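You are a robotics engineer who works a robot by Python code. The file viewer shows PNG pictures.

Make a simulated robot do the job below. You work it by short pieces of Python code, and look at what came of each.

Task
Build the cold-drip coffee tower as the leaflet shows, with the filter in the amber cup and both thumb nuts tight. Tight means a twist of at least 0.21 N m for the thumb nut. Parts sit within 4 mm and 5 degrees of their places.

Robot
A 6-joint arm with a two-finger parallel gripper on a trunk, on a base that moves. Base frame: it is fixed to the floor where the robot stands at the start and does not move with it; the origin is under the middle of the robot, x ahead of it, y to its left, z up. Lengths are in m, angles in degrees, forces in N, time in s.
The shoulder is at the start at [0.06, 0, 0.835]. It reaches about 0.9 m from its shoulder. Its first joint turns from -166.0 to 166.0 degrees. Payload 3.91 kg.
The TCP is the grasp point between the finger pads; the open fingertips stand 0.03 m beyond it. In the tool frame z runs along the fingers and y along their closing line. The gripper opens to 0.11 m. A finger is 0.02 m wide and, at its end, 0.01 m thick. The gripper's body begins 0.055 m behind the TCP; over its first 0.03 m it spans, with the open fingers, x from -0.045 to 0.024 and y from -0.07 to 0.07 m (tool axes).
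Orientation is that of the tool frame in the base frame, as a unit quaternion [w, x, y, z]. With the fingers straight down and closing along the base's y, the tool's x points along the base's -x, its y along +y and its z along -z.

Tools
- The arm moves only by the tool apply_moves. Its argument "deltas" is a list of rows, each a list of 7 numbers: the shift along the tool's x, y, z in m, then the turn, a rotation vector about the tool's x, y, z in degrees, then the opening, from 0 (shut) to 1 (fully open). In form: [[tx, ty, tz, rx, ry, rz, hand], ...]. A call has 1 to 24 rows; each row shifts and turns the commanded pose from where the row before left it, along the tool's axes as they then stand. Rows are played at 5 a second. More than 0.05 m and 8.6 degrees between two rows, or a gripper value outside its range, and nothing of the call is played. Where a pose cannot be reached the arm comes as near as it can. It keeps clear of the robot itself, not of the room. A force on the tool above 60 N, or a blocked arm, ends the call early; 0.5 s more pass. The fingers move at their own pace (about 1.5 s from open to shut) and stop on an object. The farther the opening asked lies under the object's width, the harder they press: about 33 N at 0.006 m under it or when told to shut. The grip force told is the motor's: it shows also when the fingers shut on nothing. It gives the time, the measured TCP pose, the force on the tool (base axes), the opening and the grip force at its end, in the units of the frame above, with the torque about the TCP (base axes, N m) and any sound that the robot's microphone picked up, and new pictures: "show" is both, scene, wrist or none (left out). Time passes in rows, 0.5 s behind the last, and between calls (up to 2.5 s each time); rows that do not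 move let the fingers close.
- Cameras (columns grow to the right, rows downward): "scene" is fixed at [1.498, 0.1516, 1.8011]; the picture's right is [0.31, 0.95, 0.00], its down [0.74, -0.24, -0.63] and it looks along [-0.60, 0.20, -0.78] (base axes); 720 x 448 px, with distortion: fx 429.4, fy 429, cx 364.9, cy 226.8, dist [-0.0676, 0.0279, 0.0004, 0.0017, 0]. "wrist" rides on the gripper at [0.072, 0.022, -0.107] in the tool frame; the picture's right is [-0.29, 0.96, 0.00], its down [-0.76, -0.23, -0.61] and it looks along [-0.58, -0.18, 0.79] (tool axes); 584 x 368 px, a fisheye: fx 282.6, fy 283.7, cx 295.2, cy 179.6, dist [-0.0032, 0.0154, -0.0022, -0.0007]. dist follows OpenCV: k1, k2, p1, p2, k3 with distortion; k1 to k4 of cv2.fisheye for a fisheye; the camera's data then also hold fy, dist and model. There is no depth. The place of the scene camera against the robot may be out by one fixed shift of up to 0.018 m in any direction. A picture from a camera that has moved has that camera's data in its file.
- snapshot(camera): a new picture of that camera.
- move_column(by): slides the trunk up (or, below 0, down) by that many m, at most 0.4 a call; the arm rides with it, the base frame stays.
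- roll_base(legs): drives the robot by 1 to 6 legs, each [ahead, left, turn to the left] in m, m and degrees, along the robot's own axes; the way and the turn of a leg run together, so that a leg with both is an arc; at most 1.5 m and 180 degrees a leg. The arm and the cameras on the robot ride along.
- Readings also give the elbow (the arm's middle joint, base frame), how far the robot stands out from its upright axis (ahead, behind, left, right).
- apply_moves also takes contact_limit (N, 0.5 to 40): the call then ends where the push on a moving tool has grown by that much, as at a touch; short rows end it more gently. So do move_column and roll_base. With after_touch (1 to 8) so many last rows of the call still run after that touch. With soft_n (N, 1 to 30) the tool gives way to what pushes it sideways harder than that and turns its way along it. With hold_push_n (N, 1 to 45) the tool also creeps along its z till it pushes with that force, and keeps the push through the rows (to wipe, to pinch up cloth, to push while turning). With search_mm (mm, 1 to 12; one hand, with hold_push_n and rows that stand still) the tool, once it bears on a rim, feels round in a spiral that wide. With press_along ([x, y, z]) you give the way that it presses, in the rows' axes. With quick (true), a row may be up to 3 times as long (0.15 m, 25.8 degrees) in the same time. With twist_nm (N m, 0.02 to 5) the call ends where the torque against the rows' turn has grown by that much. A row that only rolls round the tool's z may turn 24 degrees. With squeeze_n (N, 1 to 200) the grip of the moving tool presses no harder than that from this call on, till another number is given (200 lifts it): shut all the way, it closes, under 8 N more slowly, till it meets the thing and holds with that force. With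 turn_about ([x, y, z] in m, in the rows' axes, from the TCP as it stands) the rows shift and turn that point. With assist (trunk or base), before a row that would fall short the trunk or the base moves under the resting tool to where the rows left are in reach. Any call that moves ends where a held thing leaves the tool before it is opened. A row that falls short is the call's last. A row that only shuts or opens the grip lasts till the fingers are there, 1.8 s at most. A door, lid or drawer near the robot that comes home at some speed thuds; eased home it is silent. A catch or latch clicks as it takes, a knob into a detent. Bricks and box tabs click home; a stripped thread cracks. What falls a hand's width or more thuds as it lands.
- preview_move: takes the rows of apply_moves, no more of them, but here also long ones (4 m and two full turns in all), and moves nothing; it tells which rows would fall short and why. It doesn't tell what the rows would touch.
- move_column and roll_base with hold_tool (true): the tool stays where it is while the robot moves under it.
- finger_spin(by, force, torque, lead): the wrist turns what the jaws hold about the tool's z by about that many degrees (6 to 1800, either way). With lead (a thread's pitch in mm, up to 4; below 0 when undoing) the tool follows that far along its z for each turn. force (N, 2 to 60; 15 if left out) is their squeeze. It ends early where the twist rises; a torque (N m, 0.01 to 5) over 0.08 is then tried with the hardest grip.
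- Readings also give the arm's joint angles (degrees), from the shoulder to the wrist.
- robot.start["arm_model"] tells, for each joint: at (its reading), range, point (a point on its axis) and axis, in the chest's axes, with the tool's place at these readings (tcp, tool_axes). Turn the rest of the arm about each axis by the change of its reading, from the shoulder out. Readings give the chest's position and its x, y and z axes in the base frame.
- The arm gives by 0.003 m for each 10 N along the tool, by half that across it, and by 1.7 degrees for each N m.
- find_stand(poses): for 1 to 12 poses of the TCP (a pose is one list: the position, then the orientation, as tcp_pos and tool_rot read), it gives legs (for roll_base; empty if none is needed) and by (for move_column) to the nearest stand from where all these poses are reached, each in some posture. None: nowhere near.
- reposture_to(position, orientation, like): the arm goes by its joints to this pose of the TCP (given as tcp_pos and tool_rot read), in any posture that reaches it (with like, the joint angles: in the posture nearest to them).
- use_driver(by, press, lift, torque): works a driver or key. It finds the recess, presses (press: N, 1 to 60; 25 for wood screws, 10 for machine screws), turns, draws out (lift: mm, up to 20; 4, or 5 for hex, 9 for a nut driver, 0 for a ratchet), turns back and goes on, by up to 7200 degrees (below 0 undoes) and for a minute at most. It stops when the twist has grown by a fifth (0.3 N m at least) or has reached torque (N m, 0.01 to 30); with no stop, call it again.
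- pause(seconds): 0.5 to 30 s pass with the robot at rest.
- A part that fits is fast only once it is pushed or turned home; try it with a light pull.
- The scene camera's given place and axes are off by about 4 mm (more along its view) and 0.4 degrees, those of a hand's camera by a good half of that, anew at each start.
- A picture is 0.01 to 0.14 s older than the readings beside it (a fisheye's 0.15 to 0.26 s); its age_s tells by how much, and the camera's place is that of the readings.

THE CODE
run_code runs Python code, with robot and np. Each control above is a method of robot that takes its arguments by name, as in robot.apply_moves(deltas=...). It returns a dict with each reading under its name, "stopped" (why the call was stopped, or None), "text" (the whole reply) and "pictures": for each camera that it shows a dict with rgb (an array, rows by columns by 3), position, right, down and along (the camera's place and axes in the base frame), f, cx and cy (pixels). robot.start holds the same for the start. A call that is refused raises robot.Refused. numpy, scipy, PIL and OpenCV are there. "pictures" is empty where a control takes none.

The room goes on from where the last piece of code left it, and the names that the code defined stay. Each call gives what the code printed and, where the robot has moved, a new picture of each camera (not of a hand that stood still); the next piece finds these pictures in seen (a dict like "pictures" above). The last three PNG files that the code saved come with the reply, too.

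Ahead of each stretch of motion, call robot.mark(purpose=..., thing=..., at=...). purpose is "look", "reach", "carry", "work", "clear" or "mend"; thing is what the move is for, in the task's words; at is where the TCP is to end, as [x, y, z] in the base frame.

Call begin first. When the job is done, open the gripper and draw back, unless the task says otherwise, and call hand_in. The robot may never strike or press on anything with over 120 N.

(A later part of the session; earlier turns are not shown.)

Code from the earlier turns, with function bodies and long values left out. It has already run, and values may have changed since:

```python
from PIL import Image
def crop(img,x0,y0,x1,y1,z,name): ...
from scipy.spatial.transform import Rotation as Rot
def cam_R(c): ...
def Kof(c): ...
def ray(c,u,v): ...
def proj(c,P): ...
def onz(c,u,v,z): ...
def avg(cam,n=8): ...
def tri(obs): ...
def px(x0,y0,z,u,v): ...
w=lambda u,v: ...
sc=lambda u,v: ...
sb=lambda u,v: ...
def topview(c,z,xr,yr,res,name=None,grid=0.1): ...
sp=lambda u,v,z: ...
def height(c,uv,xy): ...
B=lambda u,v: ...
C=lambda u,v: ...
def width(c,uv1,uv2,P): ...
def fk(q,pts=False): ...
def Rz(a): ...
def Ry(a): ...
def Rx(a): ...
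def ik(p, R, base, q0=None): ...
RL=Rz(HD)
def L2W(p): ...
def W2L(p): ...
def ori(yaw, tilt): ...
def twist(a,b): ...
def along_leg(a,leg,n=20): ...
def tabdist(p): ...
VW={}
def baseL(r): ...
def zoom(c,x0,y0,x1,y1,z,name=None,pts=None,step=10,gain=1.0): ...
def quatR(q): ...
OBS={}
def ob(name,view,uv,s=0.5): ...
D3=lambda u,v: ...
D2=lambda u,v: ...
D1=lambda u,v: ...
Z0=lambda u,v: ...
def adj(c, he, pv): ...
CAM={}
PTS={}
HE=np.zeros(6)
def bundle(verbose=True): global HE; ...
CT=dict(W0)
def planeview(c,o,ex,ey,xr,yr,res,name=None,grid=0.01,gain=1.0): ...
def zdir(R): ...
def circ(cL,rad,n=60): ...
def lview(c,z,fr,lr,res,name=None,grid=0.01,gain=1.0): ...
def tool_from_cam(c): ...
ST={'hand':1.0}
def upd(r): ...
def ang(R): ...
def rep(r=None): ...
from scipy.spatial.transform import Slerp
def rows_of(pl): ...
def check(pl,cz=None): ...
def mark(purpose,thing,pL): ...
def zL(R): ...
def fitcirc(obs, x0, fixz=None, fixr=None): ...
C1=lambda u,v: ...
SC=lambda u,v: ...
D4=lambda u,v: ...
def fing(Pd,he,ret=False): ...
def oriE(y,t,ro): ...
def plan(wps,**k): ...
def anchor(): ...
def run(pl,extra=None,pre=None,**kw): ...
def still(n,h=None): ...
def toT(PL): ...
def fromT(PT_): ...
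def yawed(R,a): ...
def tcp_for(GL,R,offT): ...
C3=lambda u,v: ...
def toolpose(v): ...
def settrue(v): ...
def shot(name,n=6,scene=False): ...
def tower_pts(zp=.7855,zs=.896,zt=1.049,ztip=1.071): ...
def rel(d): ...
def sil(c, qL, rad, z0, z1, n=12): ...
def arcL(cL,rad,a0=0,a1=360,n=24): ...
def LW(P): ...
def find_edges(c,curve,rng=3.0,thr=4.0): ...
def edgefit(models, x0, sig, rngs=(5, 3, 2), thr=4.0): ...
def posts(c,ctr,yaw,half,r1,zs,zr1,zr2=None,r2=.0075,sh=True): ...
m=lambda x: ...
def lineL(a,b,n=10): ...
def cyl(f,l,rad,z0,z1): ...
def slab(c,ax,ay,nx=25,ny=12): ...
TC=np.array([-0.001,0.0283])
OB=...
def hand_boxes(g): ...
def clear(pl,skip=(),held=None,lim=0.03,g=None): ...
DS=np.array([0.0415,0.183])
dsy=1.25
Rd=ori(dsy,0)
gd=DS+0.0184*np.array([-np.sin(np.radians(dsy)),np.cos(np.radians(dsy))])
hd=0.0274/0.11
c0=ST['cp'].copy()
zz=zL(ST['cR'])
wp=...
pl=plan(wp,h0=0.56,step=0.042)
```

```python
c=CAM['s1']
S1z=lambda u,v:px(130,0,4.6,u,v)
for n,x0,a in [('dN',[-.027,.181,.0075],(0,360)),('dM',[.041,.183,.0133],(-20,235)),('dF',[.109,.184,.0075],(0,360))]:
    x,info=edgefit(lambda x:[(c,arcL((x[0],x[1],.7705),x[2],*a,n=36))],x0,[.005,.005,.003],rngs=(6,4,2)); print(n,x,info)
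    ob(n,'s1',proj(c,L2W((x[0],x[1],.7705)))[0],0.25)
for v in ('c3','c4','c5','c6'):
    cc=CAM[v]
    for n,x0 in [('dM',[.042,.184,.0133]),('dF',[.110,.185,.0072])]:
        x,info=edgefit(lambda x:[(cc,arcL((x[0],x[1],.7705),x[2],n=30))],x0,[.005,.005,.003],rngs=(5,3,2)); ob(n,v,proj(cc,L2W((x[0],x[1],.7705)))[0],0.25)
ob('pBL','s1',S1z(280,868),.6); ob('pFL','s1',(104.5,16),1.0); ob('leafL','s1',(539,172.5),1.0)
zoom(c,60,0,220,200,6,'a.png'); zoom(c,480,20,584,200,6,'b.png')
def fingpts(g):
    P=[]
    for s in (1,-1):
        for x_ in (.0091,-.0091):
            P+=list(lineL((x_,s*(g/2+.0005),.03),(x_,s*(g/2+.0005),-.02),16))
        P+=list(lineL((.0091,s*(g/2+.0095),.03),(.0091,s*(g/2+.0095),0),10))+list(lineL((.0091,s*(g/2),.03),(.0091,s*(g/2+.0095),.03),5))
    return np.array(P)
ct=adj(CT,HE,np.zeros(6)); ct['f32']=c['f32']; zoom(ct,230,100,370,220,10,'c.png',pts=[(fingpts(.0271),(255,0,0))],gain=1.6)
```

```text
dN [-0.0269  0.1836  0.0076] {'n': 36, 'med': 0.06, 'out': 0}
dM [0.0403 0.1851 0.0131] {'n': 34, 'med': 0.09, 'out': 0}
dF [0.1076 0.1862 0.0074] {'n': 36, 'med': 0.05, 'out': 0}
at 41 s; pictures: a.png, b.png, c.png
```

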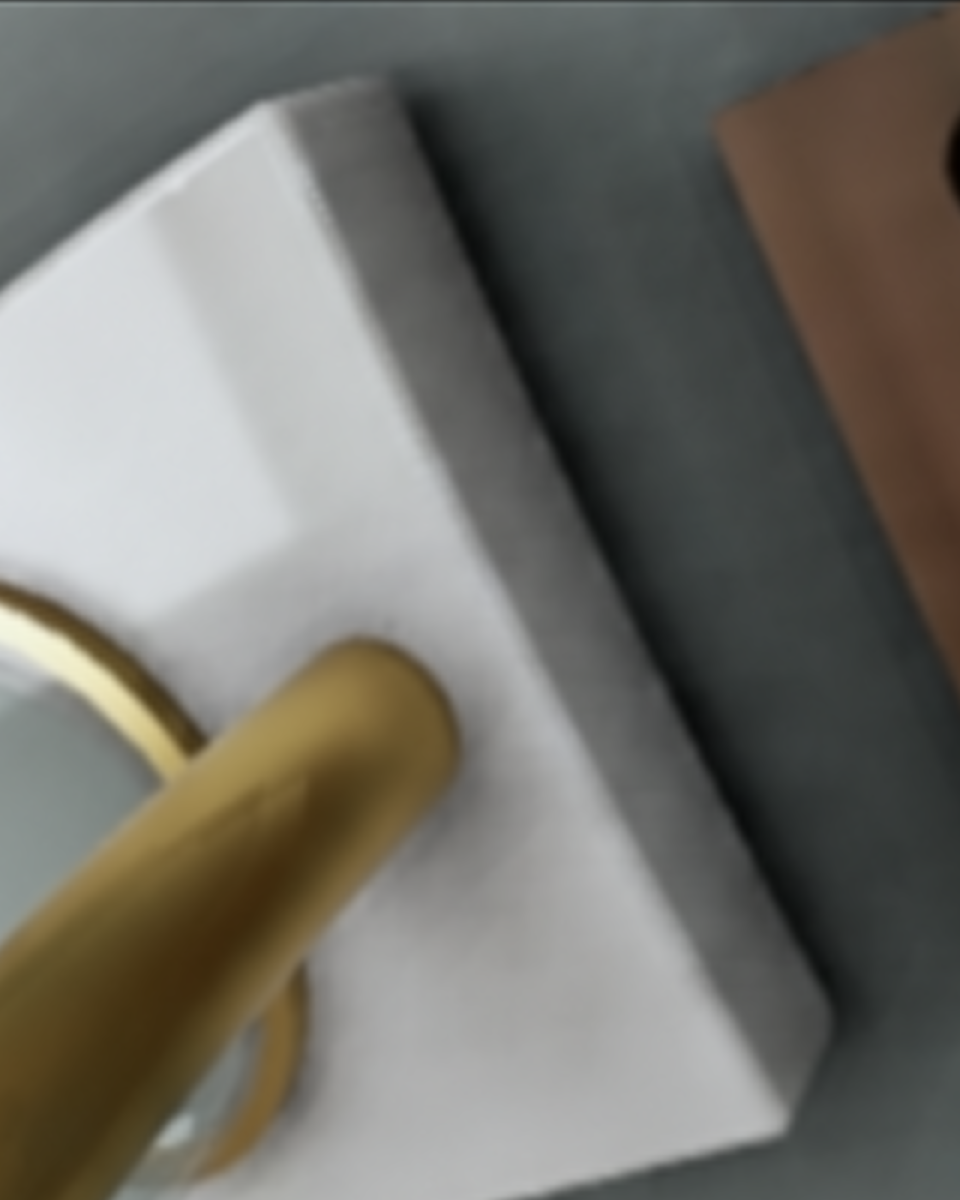

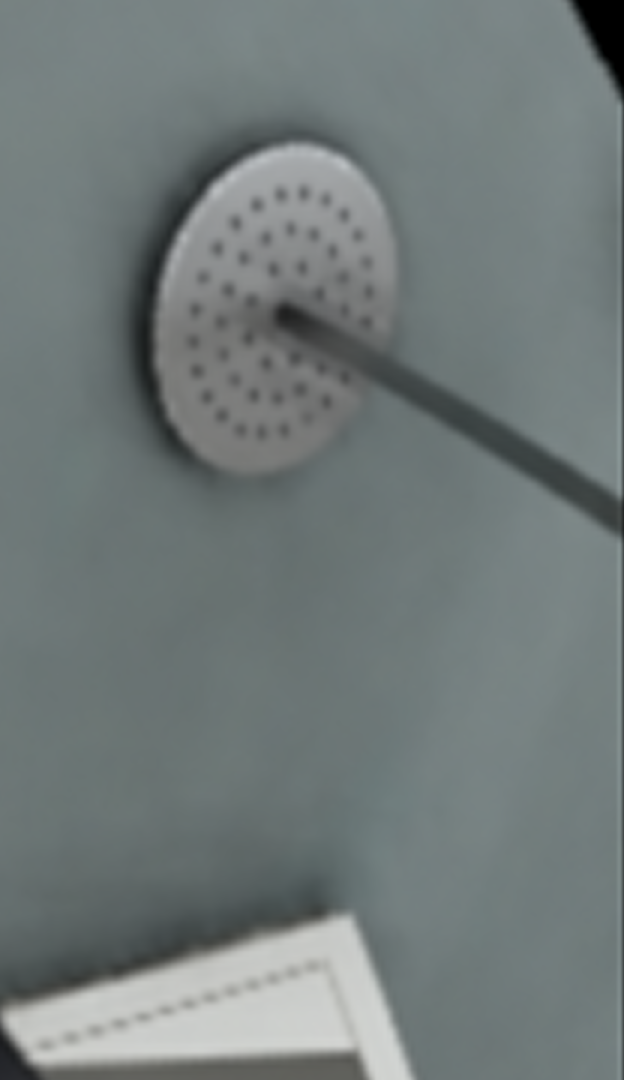

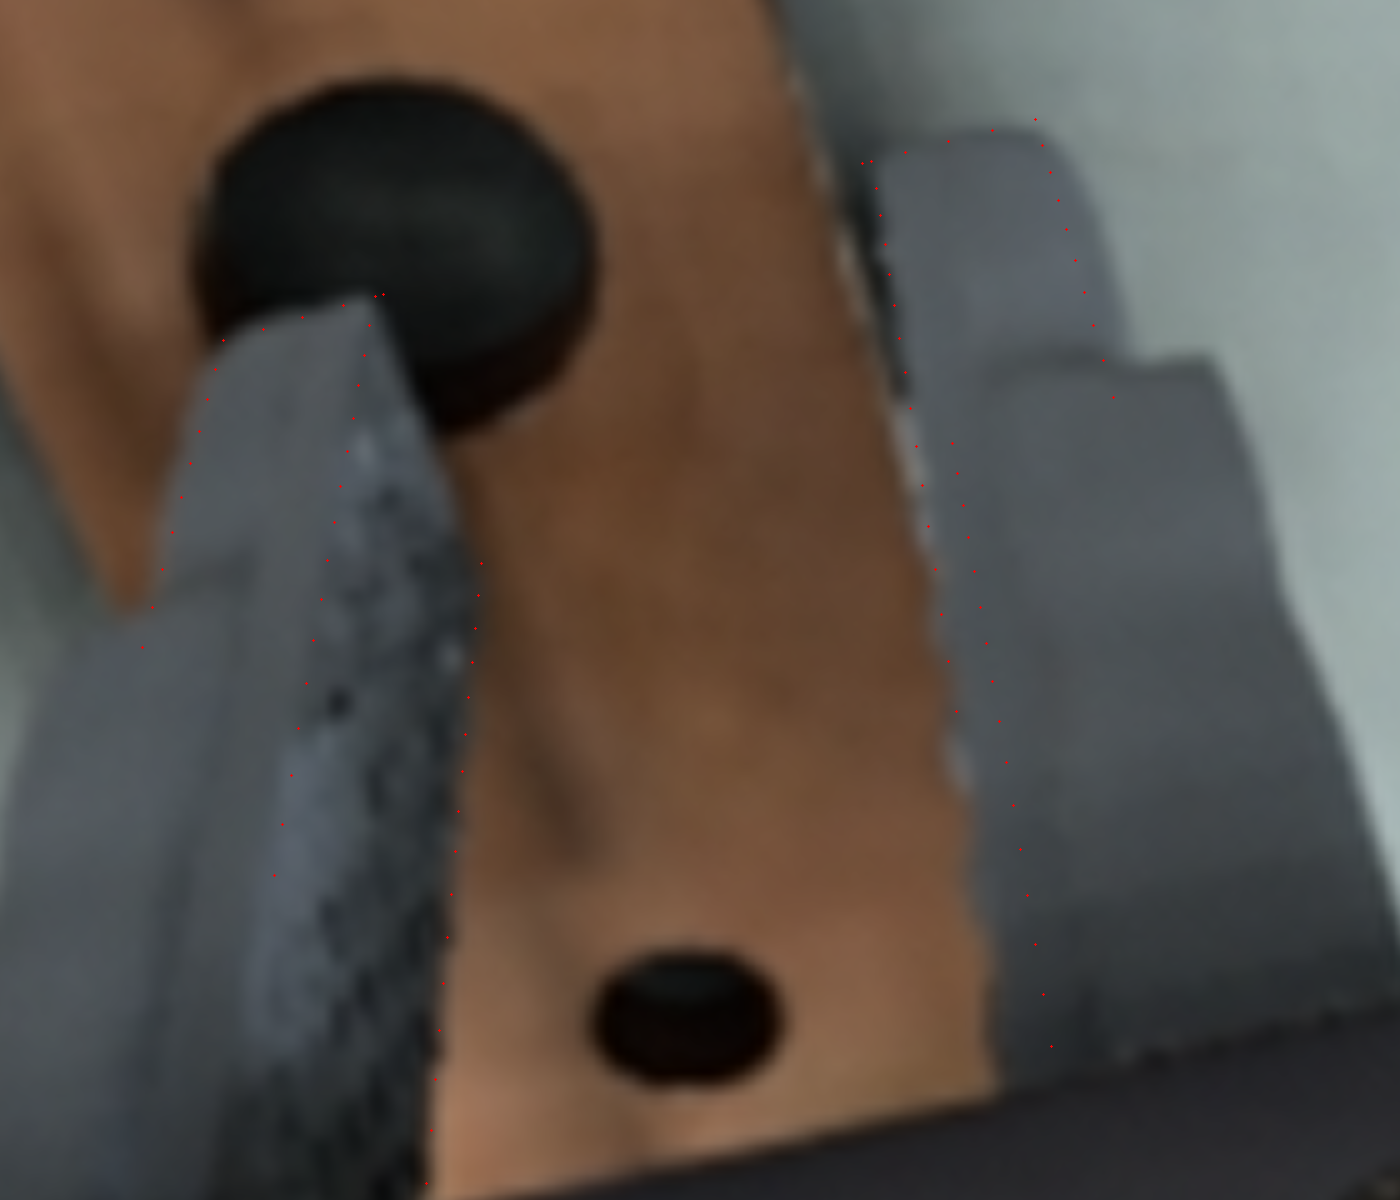

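```python
ob('pFL','s1',px(60,0,6,268,102),.6); ob('pBL','s1',px(60,0,6,784,1130),.6); ob('leafL','s1',px(480,20,6,350,912),.6); ob('fbase','s1',px(480,20,6,284,313),.6)
ob('leafR','c6',px(170,0,5,588,571),.6); ob('shA','c6',px(170,0,5,1305,750),.7)
for n in('shA','shB'):
    for v in ('d2','d3','d4'): OBS[n].pop(v,None)
bundle(['ring','shA','shB','topA','topB','tipA','tipB','dN','dM','dF','pFL','pBL','pFR','pBR','fbase','fknob','lM','crim','grim'])
print(np.linalg.norm(PTS['dN']-PTS['dF']),np.linalg.norm(PTS['topA']-PTS['topB']),np.linalg.norm(PTS['shA']-PTS['shB']),np.linalg.norm(PTS['lR']-PTS['lL']))
settrue('s1'); rep()
for n in('dN','dM','dF'): print(n,(PTS[n]-ST['p'])@ST['R'])
print(ST['cp'],ang(ST['cR']))
```

```text
HE mm [-1.3449 -0.0655 -1.7733] deg [-0.2426  0.1104 -0.1258] sd [0.3021 0.5166 0.93  ] [0.0825 0.0731 0.0856]
0 [-0.2  0.4 -0.1] [0.01 0.03 0.03] rms 0.3 []
S [ 8.5 -3.9 -6. ] [-0.3  -0.22  0.43] rms 0.26 []
c1 [ 0.5 -0.8 -0.5] [-0.01 -0.03  0.02] rms 0.43 []
c2 [-0.3 -0.3  0.4] [-0.    0.01  0.02] rms 0.3 []
c3 [ 0.5  1.5 -0.1] [ 0.01 -0.04 -0.06] rms 0.29 []
c4 [-0.7  1.2 -1.4] [ 0.06 -0.   -0.03] rms 0.05 []
c5 [ 0.4 -0.3  0. ] [-0.01 -0.01  0.02] rms 0.02 []
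c6 [ 1.1 -0.4  0.3] [-0.03  0.01  0.03] rms 0.15 []
d1 [ 0.4 -0.2  0.2] [-0.04 -0.05 -0.02] rms 0.25 []
d2 [-0.1 -0.2 -0.2] [-0.04  0.04 -0.02] rms 0.28 []
d3 [-0.2 -0.9 -0.1] [-0.01 -0.01  0.12] rms 0.29 []
d4 [-0.4 -0.2  0.5] [-0.    0.02  0.03] rms 0.32 []
s1 [-1.1  0.6  0.9] [ 0.    0.05 -0.04] rms 0.19 []
pFR [-0.0654 -0.0597  0.7868] [1.1 0.9 1.4]
pFL [-0.0644  0.1185  0.7858] [0.9 0.9 1.3]
pBL [0.063  0.1183 0.7869] [1.1 0.8 1.3]
pBR [ 0.0641 -0.0622  0.7849] [1.2 1.1 1.8]
ring [-0.001   0.0291  0.7884] [1.2 1.  1.8]
tipA [-0.0007  0.0968  1.0701] [0.9 0.8 1.2]
tipB [-0.0014 -0.039   1.072 ] [1.  0.9 1.4]
topA [-0.0014  0.0972  1.0484] [1.  0.9 1.3]
topB [-0.0014 -0.0394  1.0495] [0.9 0.9 1.3]
shA [-0.0009  0.097   0.8965] [1.  1.  0.9]
shB [-0.0004 -0.04    0.8962] [1.3 0.8 1. ]
dN [-0.0264  0.1821  0.7707] [0.8 0.7 1.7]
dM [0.0413 0.1836 0.7709] [0.8 0.7 1. ]
dF [0.1089 0.1848 0.7712] [0.9 0.8 1. ]
lM [-0.111   0.4874  0.7712] [1.  1.  1.8]
fbase [0.0418 0.3833 0.7636] [0.9 0.9 1.4]
fknob [0.0422 0.3837 0.8445] [1.  0.9 1.5]
grim [-0.1122  0.2272  0.9119] [1.4 1.1 2.4]
crim [-0.1075  0.3165  0.8697] [1.4 1.3 2.6]
0.13532930391672512 0.13656762726505192 0.13696094869440978 0.13611265539016282
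t 41.0 stop None | L [0.04   0.202  0.8264] read [0.0385 0.2017 0.8256] yaw/tilt/roll [ 1.19 -0.15  0.21] | F(L) [ 0.   0.6 -0.3] T(L) [-0.02 -0.02 -0.01] w 0.0271 g 0.0 q [-2.5, 49.6, 0.0, 68.3, 0.4, 62.1, -0.1] cz 0.9567
    {"joints allow a turn about the tool's z of": [170.0, -170.0]}
dN [ 0.0667 -0.0187  0.0558]
dM [-0.001  -0.0186  0.0554]
dF [-0.0687 -0.0189  0.0549]
[0.0411 0.2014 0.825 ] [ 1.25 -0.   -0.  ]
at 41 s; pictures: none, as the robot has not moved
```

```python
mark('reach','dark shelf',rel((.0012,-.0002,-.0342)))
pl=plan([(rel((.0012,-.0002,-.015)),None),(rel((.0012,-.0002,-.0342)),None)],step=0.005,blend=0.004,ease=False)
r=run(pl,contact_limit=4.0)
if not r['stopped']:
    r=run(None,extra=still(2,0.0),squeeze_n=200)
shot('s2'); zoom(CAM['s2'],130,0,450,230,4.6,'b.png',gain=1.3)
```

```text
t 42.8 stop None | L [0.0426 0.2027 0.792 ] read [0.0424 0.2015 0.7925] yaw/tilt/roll [ 1.2  -0.04  0.21] | F(L) [-0.1  0.4 -0.1] T(L) [-0.03  0.01  0.03] w 0.0271 g 0.0 q [-2.5, 53.0, 0.0, 68.4, 0.4, 58.7, -0.1] cz 0.9567
    {"joints allow a turn about the tool's z of": [170.0, -170.0]}
   meas-cmd mm [0.3 1.5 1.2] deg(L) [ 0.21  0.04 -0.05]
t 43.8 stop None | L [0.0427 0.2025 0.7922] read [0.0426 0.2013 0.7928] yaw/tilt/roll [ 1.2  -0.09  0.22] | F(L) [-0.7 -0.2  0.3] T(L) [-0.01 -0.1   0.  ] w 0.0135 g 33.6 q [-2.5, 53.0, 0.0, 68.3, 0.4, 58.8, -0.2] cz 0.9567
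    {'mean force': [-0.26, -0.13, -0.03], "joints allow a turn about the tool's z of": [170.0, -170.0]}
   meas-cmd mm [0.4 1.3 1.4] deg(L) [ 0.22  0.09 -0.05]
at 44 s; pictures: scene, wrist, b.png
```

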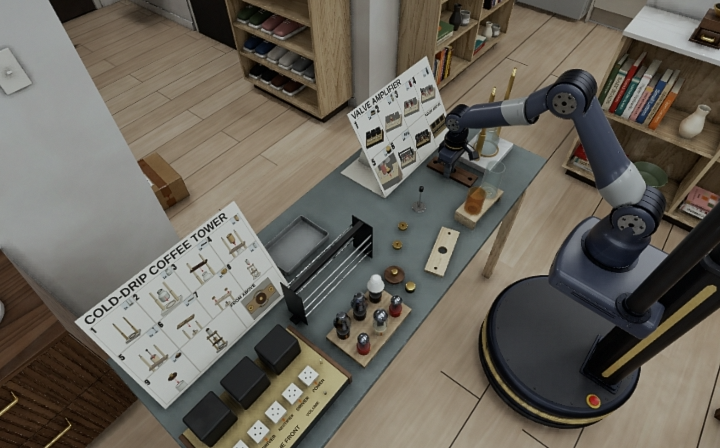

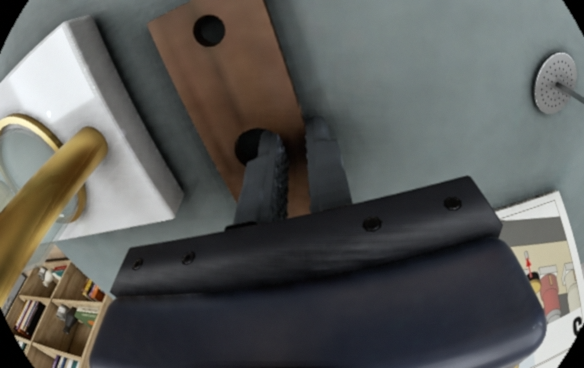

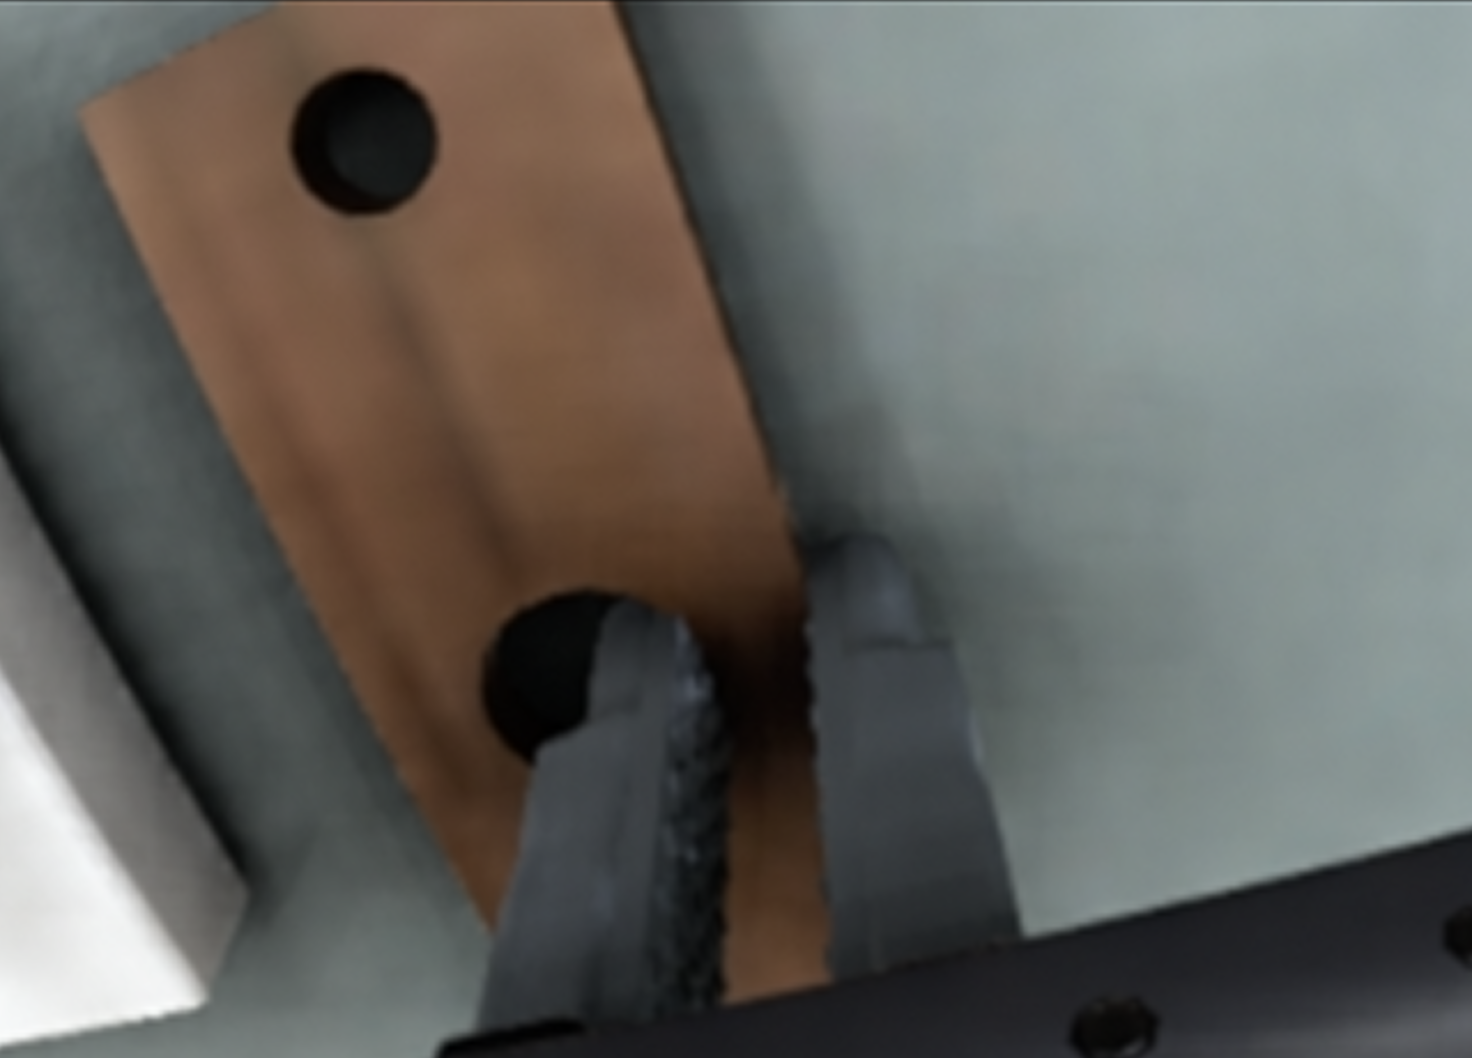

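```python
def camT(v):
    c=adj(CT,HE,np.zeros(6)); c['f32']=VW[v]['f32']; c['rgb']=VW[v]['rgb']
    # pretend the tool frame is the L frame, so that edgefit can be used
    d=dict(c); d['position']=LW(c['position']); 
    for k in('right','down','along'): d[k]=RL@c[k]
    return d
def shelfT(x):
    R=Rot.from_rotvec(x[3:6]).as_matrix(); return lambda P: np.asarray(P)@R.T+x[:3]
def dark_model(c,x):
    T=shelfT(x)
    return [(c,T(arcL((.068,0,0),x[6],n=36))),(c,T(arcL((0,0,0),x[7],-130,5,n=20))),(c,T(lineL((-.02,-x[8],0),(.08,-x[8],0),30))),(c,T(lineL((.03,x[8],0),(.07,x[8],0),14))),(c,T(lineL((x[9],-.025,0),(x[9],-.003,0),10)))]
ct=camT('s2')
xs,info=edgefit(lambda x:dark_model(ct,x),[0,-.021,.022,0,0,0,.0076,.0132,.028,.085],[.004,.004,.004,.003,.003,.02,.0005,.0005,.001,.002],rngs=(6,4,2,1.5)); print(xs,np.degrees(xs[3:6]),info)
zoom(ct,130,0,350,230,5,'a.png',pts=[(LW(np.vstack([k for _,k in dark_model(ct,xs)])),(0,255,0))],gain=1.5)
Rtop=ori(90,0)
def tcp_shelf(xs,z,yaw=90,ctr=None):
    R=ori(yaw,0); ctr=TC if ctr is None else ctr; p=np.array([ctr[0],ctr[1],0])-RL.T@R@np.array([xs[0],xs[1],0]); p[2]=z; return p
pt=tcp_shelf(xs,1.113)
c0=ST['cp'].copy()
wp=[((c0[0],c0[1]+.002,.90),None),((c0[0]-.005,c0[1]+.012,1.06),ori(8,0)),((.025,.19,1.135),ori(28,0)),((pt[0],pt[1],1.135),Rtop),(pt,Rtop)]
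pl=plan(wp,step=0.04,blend=0.03); check(pl); clear(pl,held={'shelf':((-.085,-.05,.021),(.085,.008,.034))},g=0.014)
```

```text
[ 0.0021 -0.0209  0.0219 -0.0002 -0.0004  0.0022  0.0076  0.0135  0.0278  0.0849] [-0.0118 -0.0224  0.1264] {'n': 107, 'med': 0.07, 'out': 0}
rows 21 max step [2. 3. 5. 0. 6. 9. 0.] min [  -4.   33.   35.   -0.   61. -108.    0.] max [ 17.  52.  67.  -0. 108.  -0.   0.]
{'postA': (0.007, 'shelf', [-0.022, 0.03, 1.113]), 'postB': (0.007, 'shelf', [-0.022, 0.03, 1.113]), 'glass': (0.0257, 'cam', [0.042, 0.201, 0.797]), 'leaflet': (0.0182, 'shelf', [0.042, 0.201, 0.797])}
at 44 s; pictures: a.png
```

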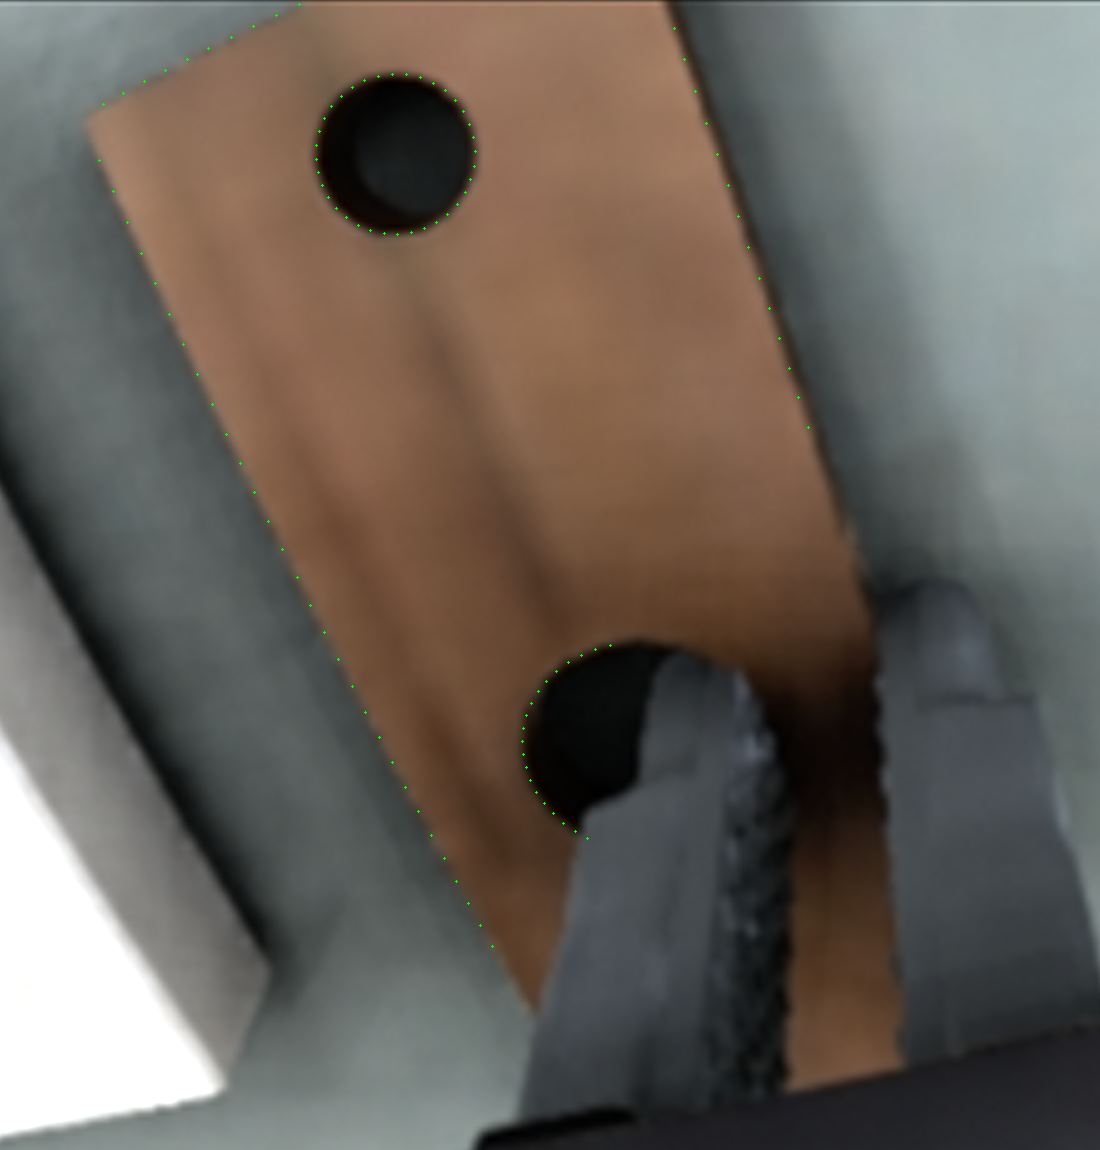

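```python
mark('carry','dark shelf',pt)
run(pl,extra=still(1))
shot('s3',n=8,scene=True); zoom(CAM['s3'],130,0,450,230,4.6,'b.png',gain=1.2); zoom(CAM['Ss3'],450,20,560,170,7,'c.png',gain=1.3)
ct=camT('s3')
xs3,info=edgefit(lambda x:dark_model(ct,x),xs,[.004,.004,.004,.01,.01,.02,.0001,.0001,.0001,.0001],rngs=(4,2,1.5)); print(xs3,np.degrees(xs3[3:6]),info)
```

```text
t 48.4 stop None | L [-0.022   0.0308  1.1141] read [-0.0224  0.0304  1.1132] yaw/tilt/roll [90.28  0.18  0.27] | F(L) [-0.5  0.3 -0.5] T(L) [0.04 0.02 0.01] w 0.0135 g 32.5 q [17.0, 32.7, 0.0, 45.3, 0.0, 102.3, -108.5] cz 0.9567
    {"joints allow a turn about the tool's z of": [280.0, -60.0]}
   meas-cmd mm [-0.1  0.4  1.1] deg(L) [0.18 0.27 0.28]
[ 0.0021 -0.0207  0.0215 -0.0968 -0.0038 -0.0019  0.0077  0.0138  0.0293  0.0849] [-5.5477 -0.2149 -0.1074] {'n': 98, 'med': 0.15, 'out': 8}
at 48 s; pictures: scene, wrist, b.png, c.png
```

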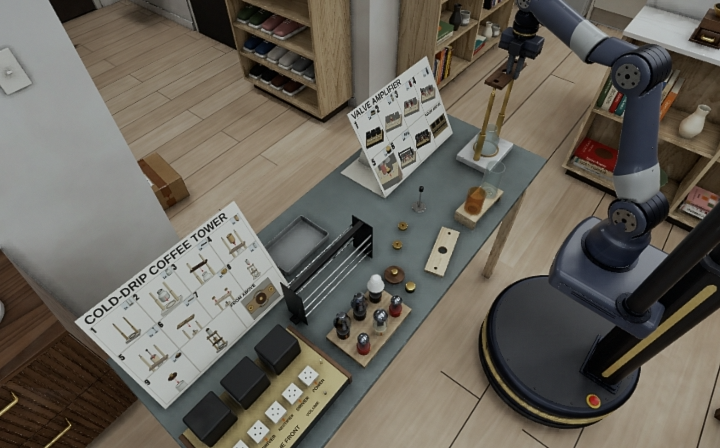

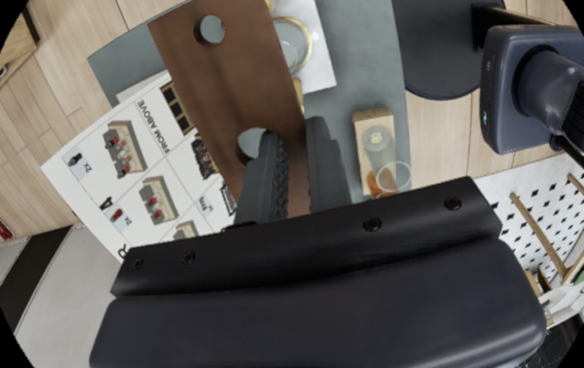

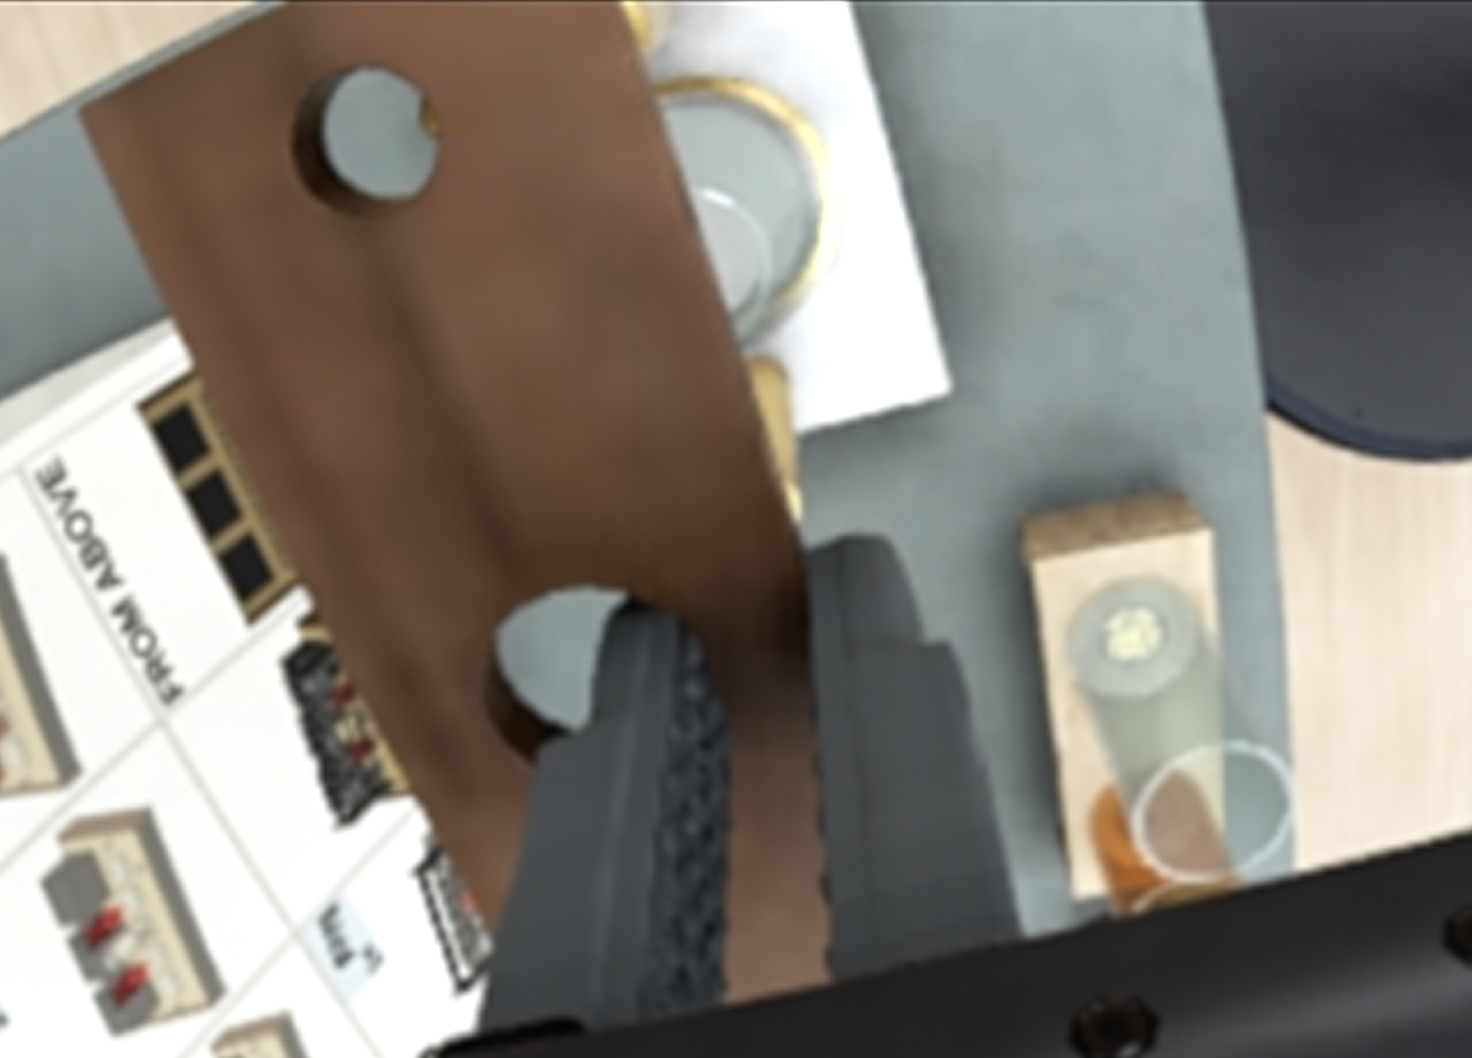

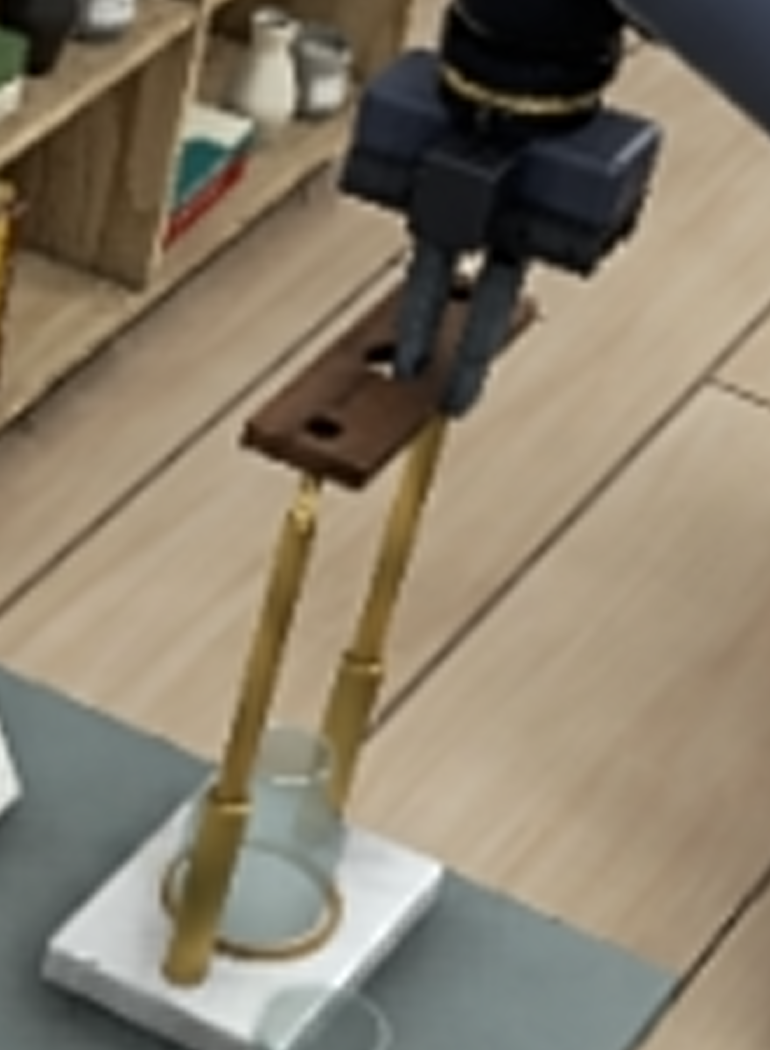

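```python
c=CAM['s3']
def towerT(x):
    R=Rz(np.degrees(x[3])); return lambda P: np.asarray(P)@R.T+[x[0],x[1],x[2]]
def tw_model(c,x):
    T=towerT(x); qA=T([[0,.068,0]])[0]
    return [(c,T(lineL((-x[4],-.055,.786),(-x[4],.085,.786),30))),(c,T(lineL((-.058,x[5],.786),(-.022,x[5],.786),10))),(c,T(arcL((0,0,.791),x[6],175,285,n=16))),
            (c,sil(c,qA,.0108,.795+x[2],.885+x[2],14)[0])]
xt,info=edgefit(lambda x:tw_model(c,x),[TC[0],TC[1],0,0,.0645,.0895,.0448],[.004,.004,.001,.02,.0005,.0005,.0005],rngs=(4,2,1.5)); print(xt,np.degrees(xt[3]),info)
TY=0
def tower_pts2(x):
    T=towerT(x); o=[]
    for s in (1,-1):
        o+=[arcL((0,s*.068,.786),.0108),arcL((0,s*.068,.8963),.0108),arcL((0,s*.068,1.049),.007),arcL((0,s*.068,1.071),.003,n=16)]
    return LW(T(np.vstack(o)))
sh=np.vstack([arcL((s*.068,0,dz),.0076,n=30) for s in(1,-1) for dz in (0,.01)]); shW=ST['p']+shelfT(xs)(sh)@ST['R'].T
zoom(c,180,0,345,120,9,'a.png',pts=[(tower_pts2(xt),(0,0,255)),(LW(np.vstack([k for _,k in tw_model(c,xt)])),(255,0,0)),(shW,(0,255,0))])
zoom(c,188,10,236,52,22,'b.png',pts=[(tower_pts2(xt),(0,0,255)),(shW,(0,255,0))],gain=1.3)
for s in (1,-1): print('hole',fromT(shelfT(xs)([[s*.068,0,0]])[0]),'post',towerT(xt)([[0,-s*.068,1.071]])[0])
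```

```text
[-0.0032  0.0287 -0.0003 -0.0042  0.0644  0.0882  0.0448] -0.24272207678669835 {'n': 66, 'med': 0.04, 'out': 0}
hole [-0.001  -0.0391  1.0919] post [-0.0035 -0.0393  1.0707]
hole [-0.0014  0.0969  1.0923] post [-0.0029  0.0967  1.0707]
at 48 s; pictures: a.png, b.png
```

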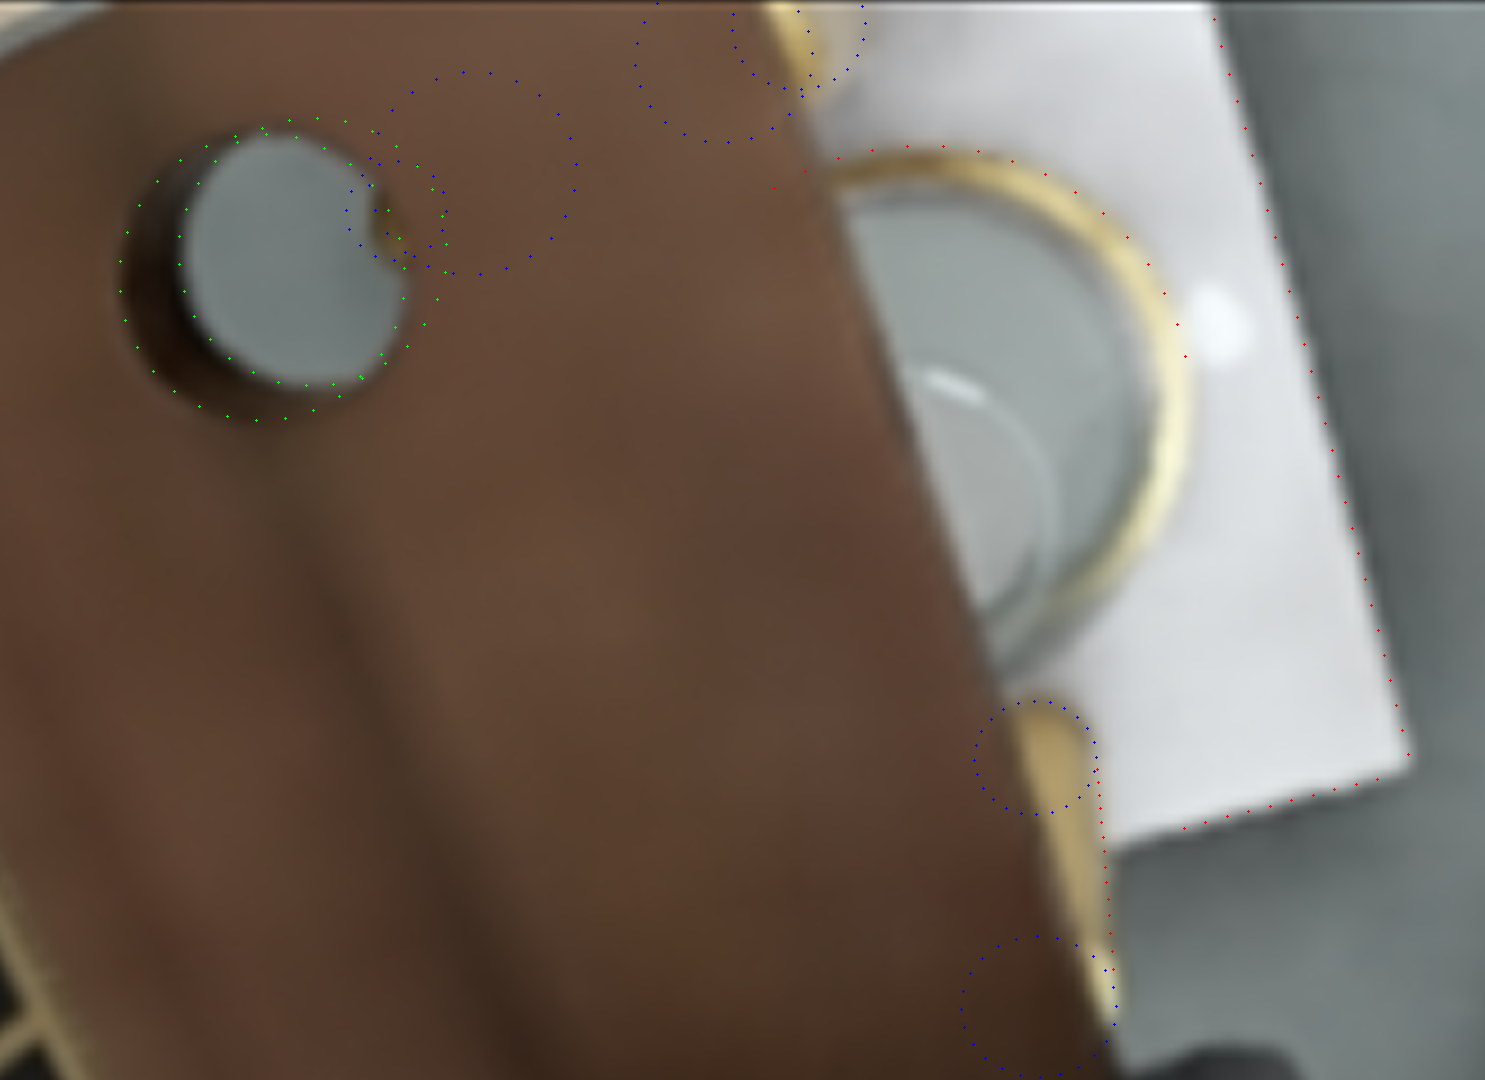

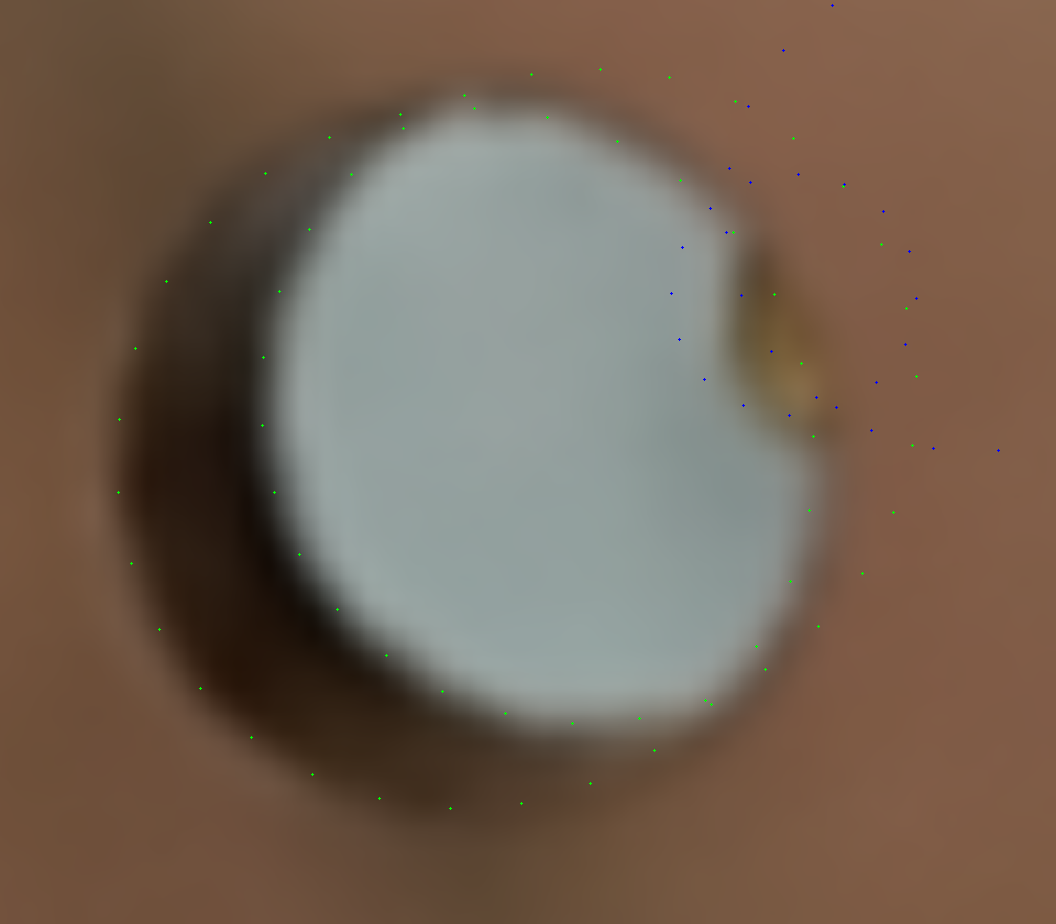

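```python
def rotL(v): return RL@Rot.from_rotvec(v,degrees=True).as_matrix()@RL.T
ST['cR']=rotL([.2,.15,.05])@ST['cR']
Rn=rotL([-.19,-.2,-.41])@ST['cR']; print(ang(ST['cR']),ang(Rn))
mark('carry','dark shelf',rel((-.0022,0,-.027)))
pl=plan([(rel((-.0022,0,-.007)),Rn),(rel((-.0022,0,-.027)),Rn)],step=0.005,blend=0.003,ease=False)
r=run(pl,extra=still(1),contact_limit=4.0)
c=shot('s4',n=8)
xt,info=edgefit(lambda x:tw_model(c,x),[TC[0],TC[1],0,0,.0644,.0885,.0448],[.004,.004,.001,.02,.0005,.0005,.0005],rngs=(4,2,1.5)); print(xt,np.degrees(xt[3]),info)
shW=ST['p']+shelfT(xs)(sh)@ST['R'].T
zoom(c,180,0,345,120,8,'a.png',pts=[(tower_pts2(xt),(0,0,255)),(LW(np.vstack([k for _,k in tw_model(c,xt)])),(255,0,0)),(shW,(0,255,0))])
zoom(c,188,10,236,52,22,'b.png',pts=[(tower_pts2(xt),(0,0,255)),(shW,(0,255,0))],gain=1.3)
for s in (1,-1): print('hole',fromT(shelfT(xs)([[s*.068,0,0]])[0]),'post',towerT(xt)([[0,-s*.068,1.071]])[0])
```

```text
[90.0497  0.2001  0.1499] [89.6401  0.0106 -0.0506]
t 50.0 stop None | L [-0.023   0.0314  1.0862] read [-0.0242  0.0307  1.0861] yaw/tilt/roll [89.65 -0.   -0.36] | F(L) [ 1.1  0.1 -0.1] T(L) [-0.02  0.02  0.02] w 0.0135 g 32.5 q [17.2, 31.5, 0.0, 51.8, 0.2, 96.5, -108.1] cz 0.9567
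    {"joints allow a turn about the tool's z of": [280.0, -60.0]}
   meas-cmd mm [1.1 0.9 0.2] deg(L) [-0.01 -0.31  0.01]
[-0.0013  0.0307  0.0002 -0.0073  0.0645  0.0887  0.0456] -0.4178496253801712 {'n': 66, 'med': 0.08, 'out': 3}
hole [-0.0026 -0.0389  1.0644] post [-0.0018 -0.0373  1.0712]
hole [-0.0015  0.0971  1.0645] post [-0.0008  0.0987  1.0712]
at 50 s; pictures: scene, wrist, a.png, b.png
```

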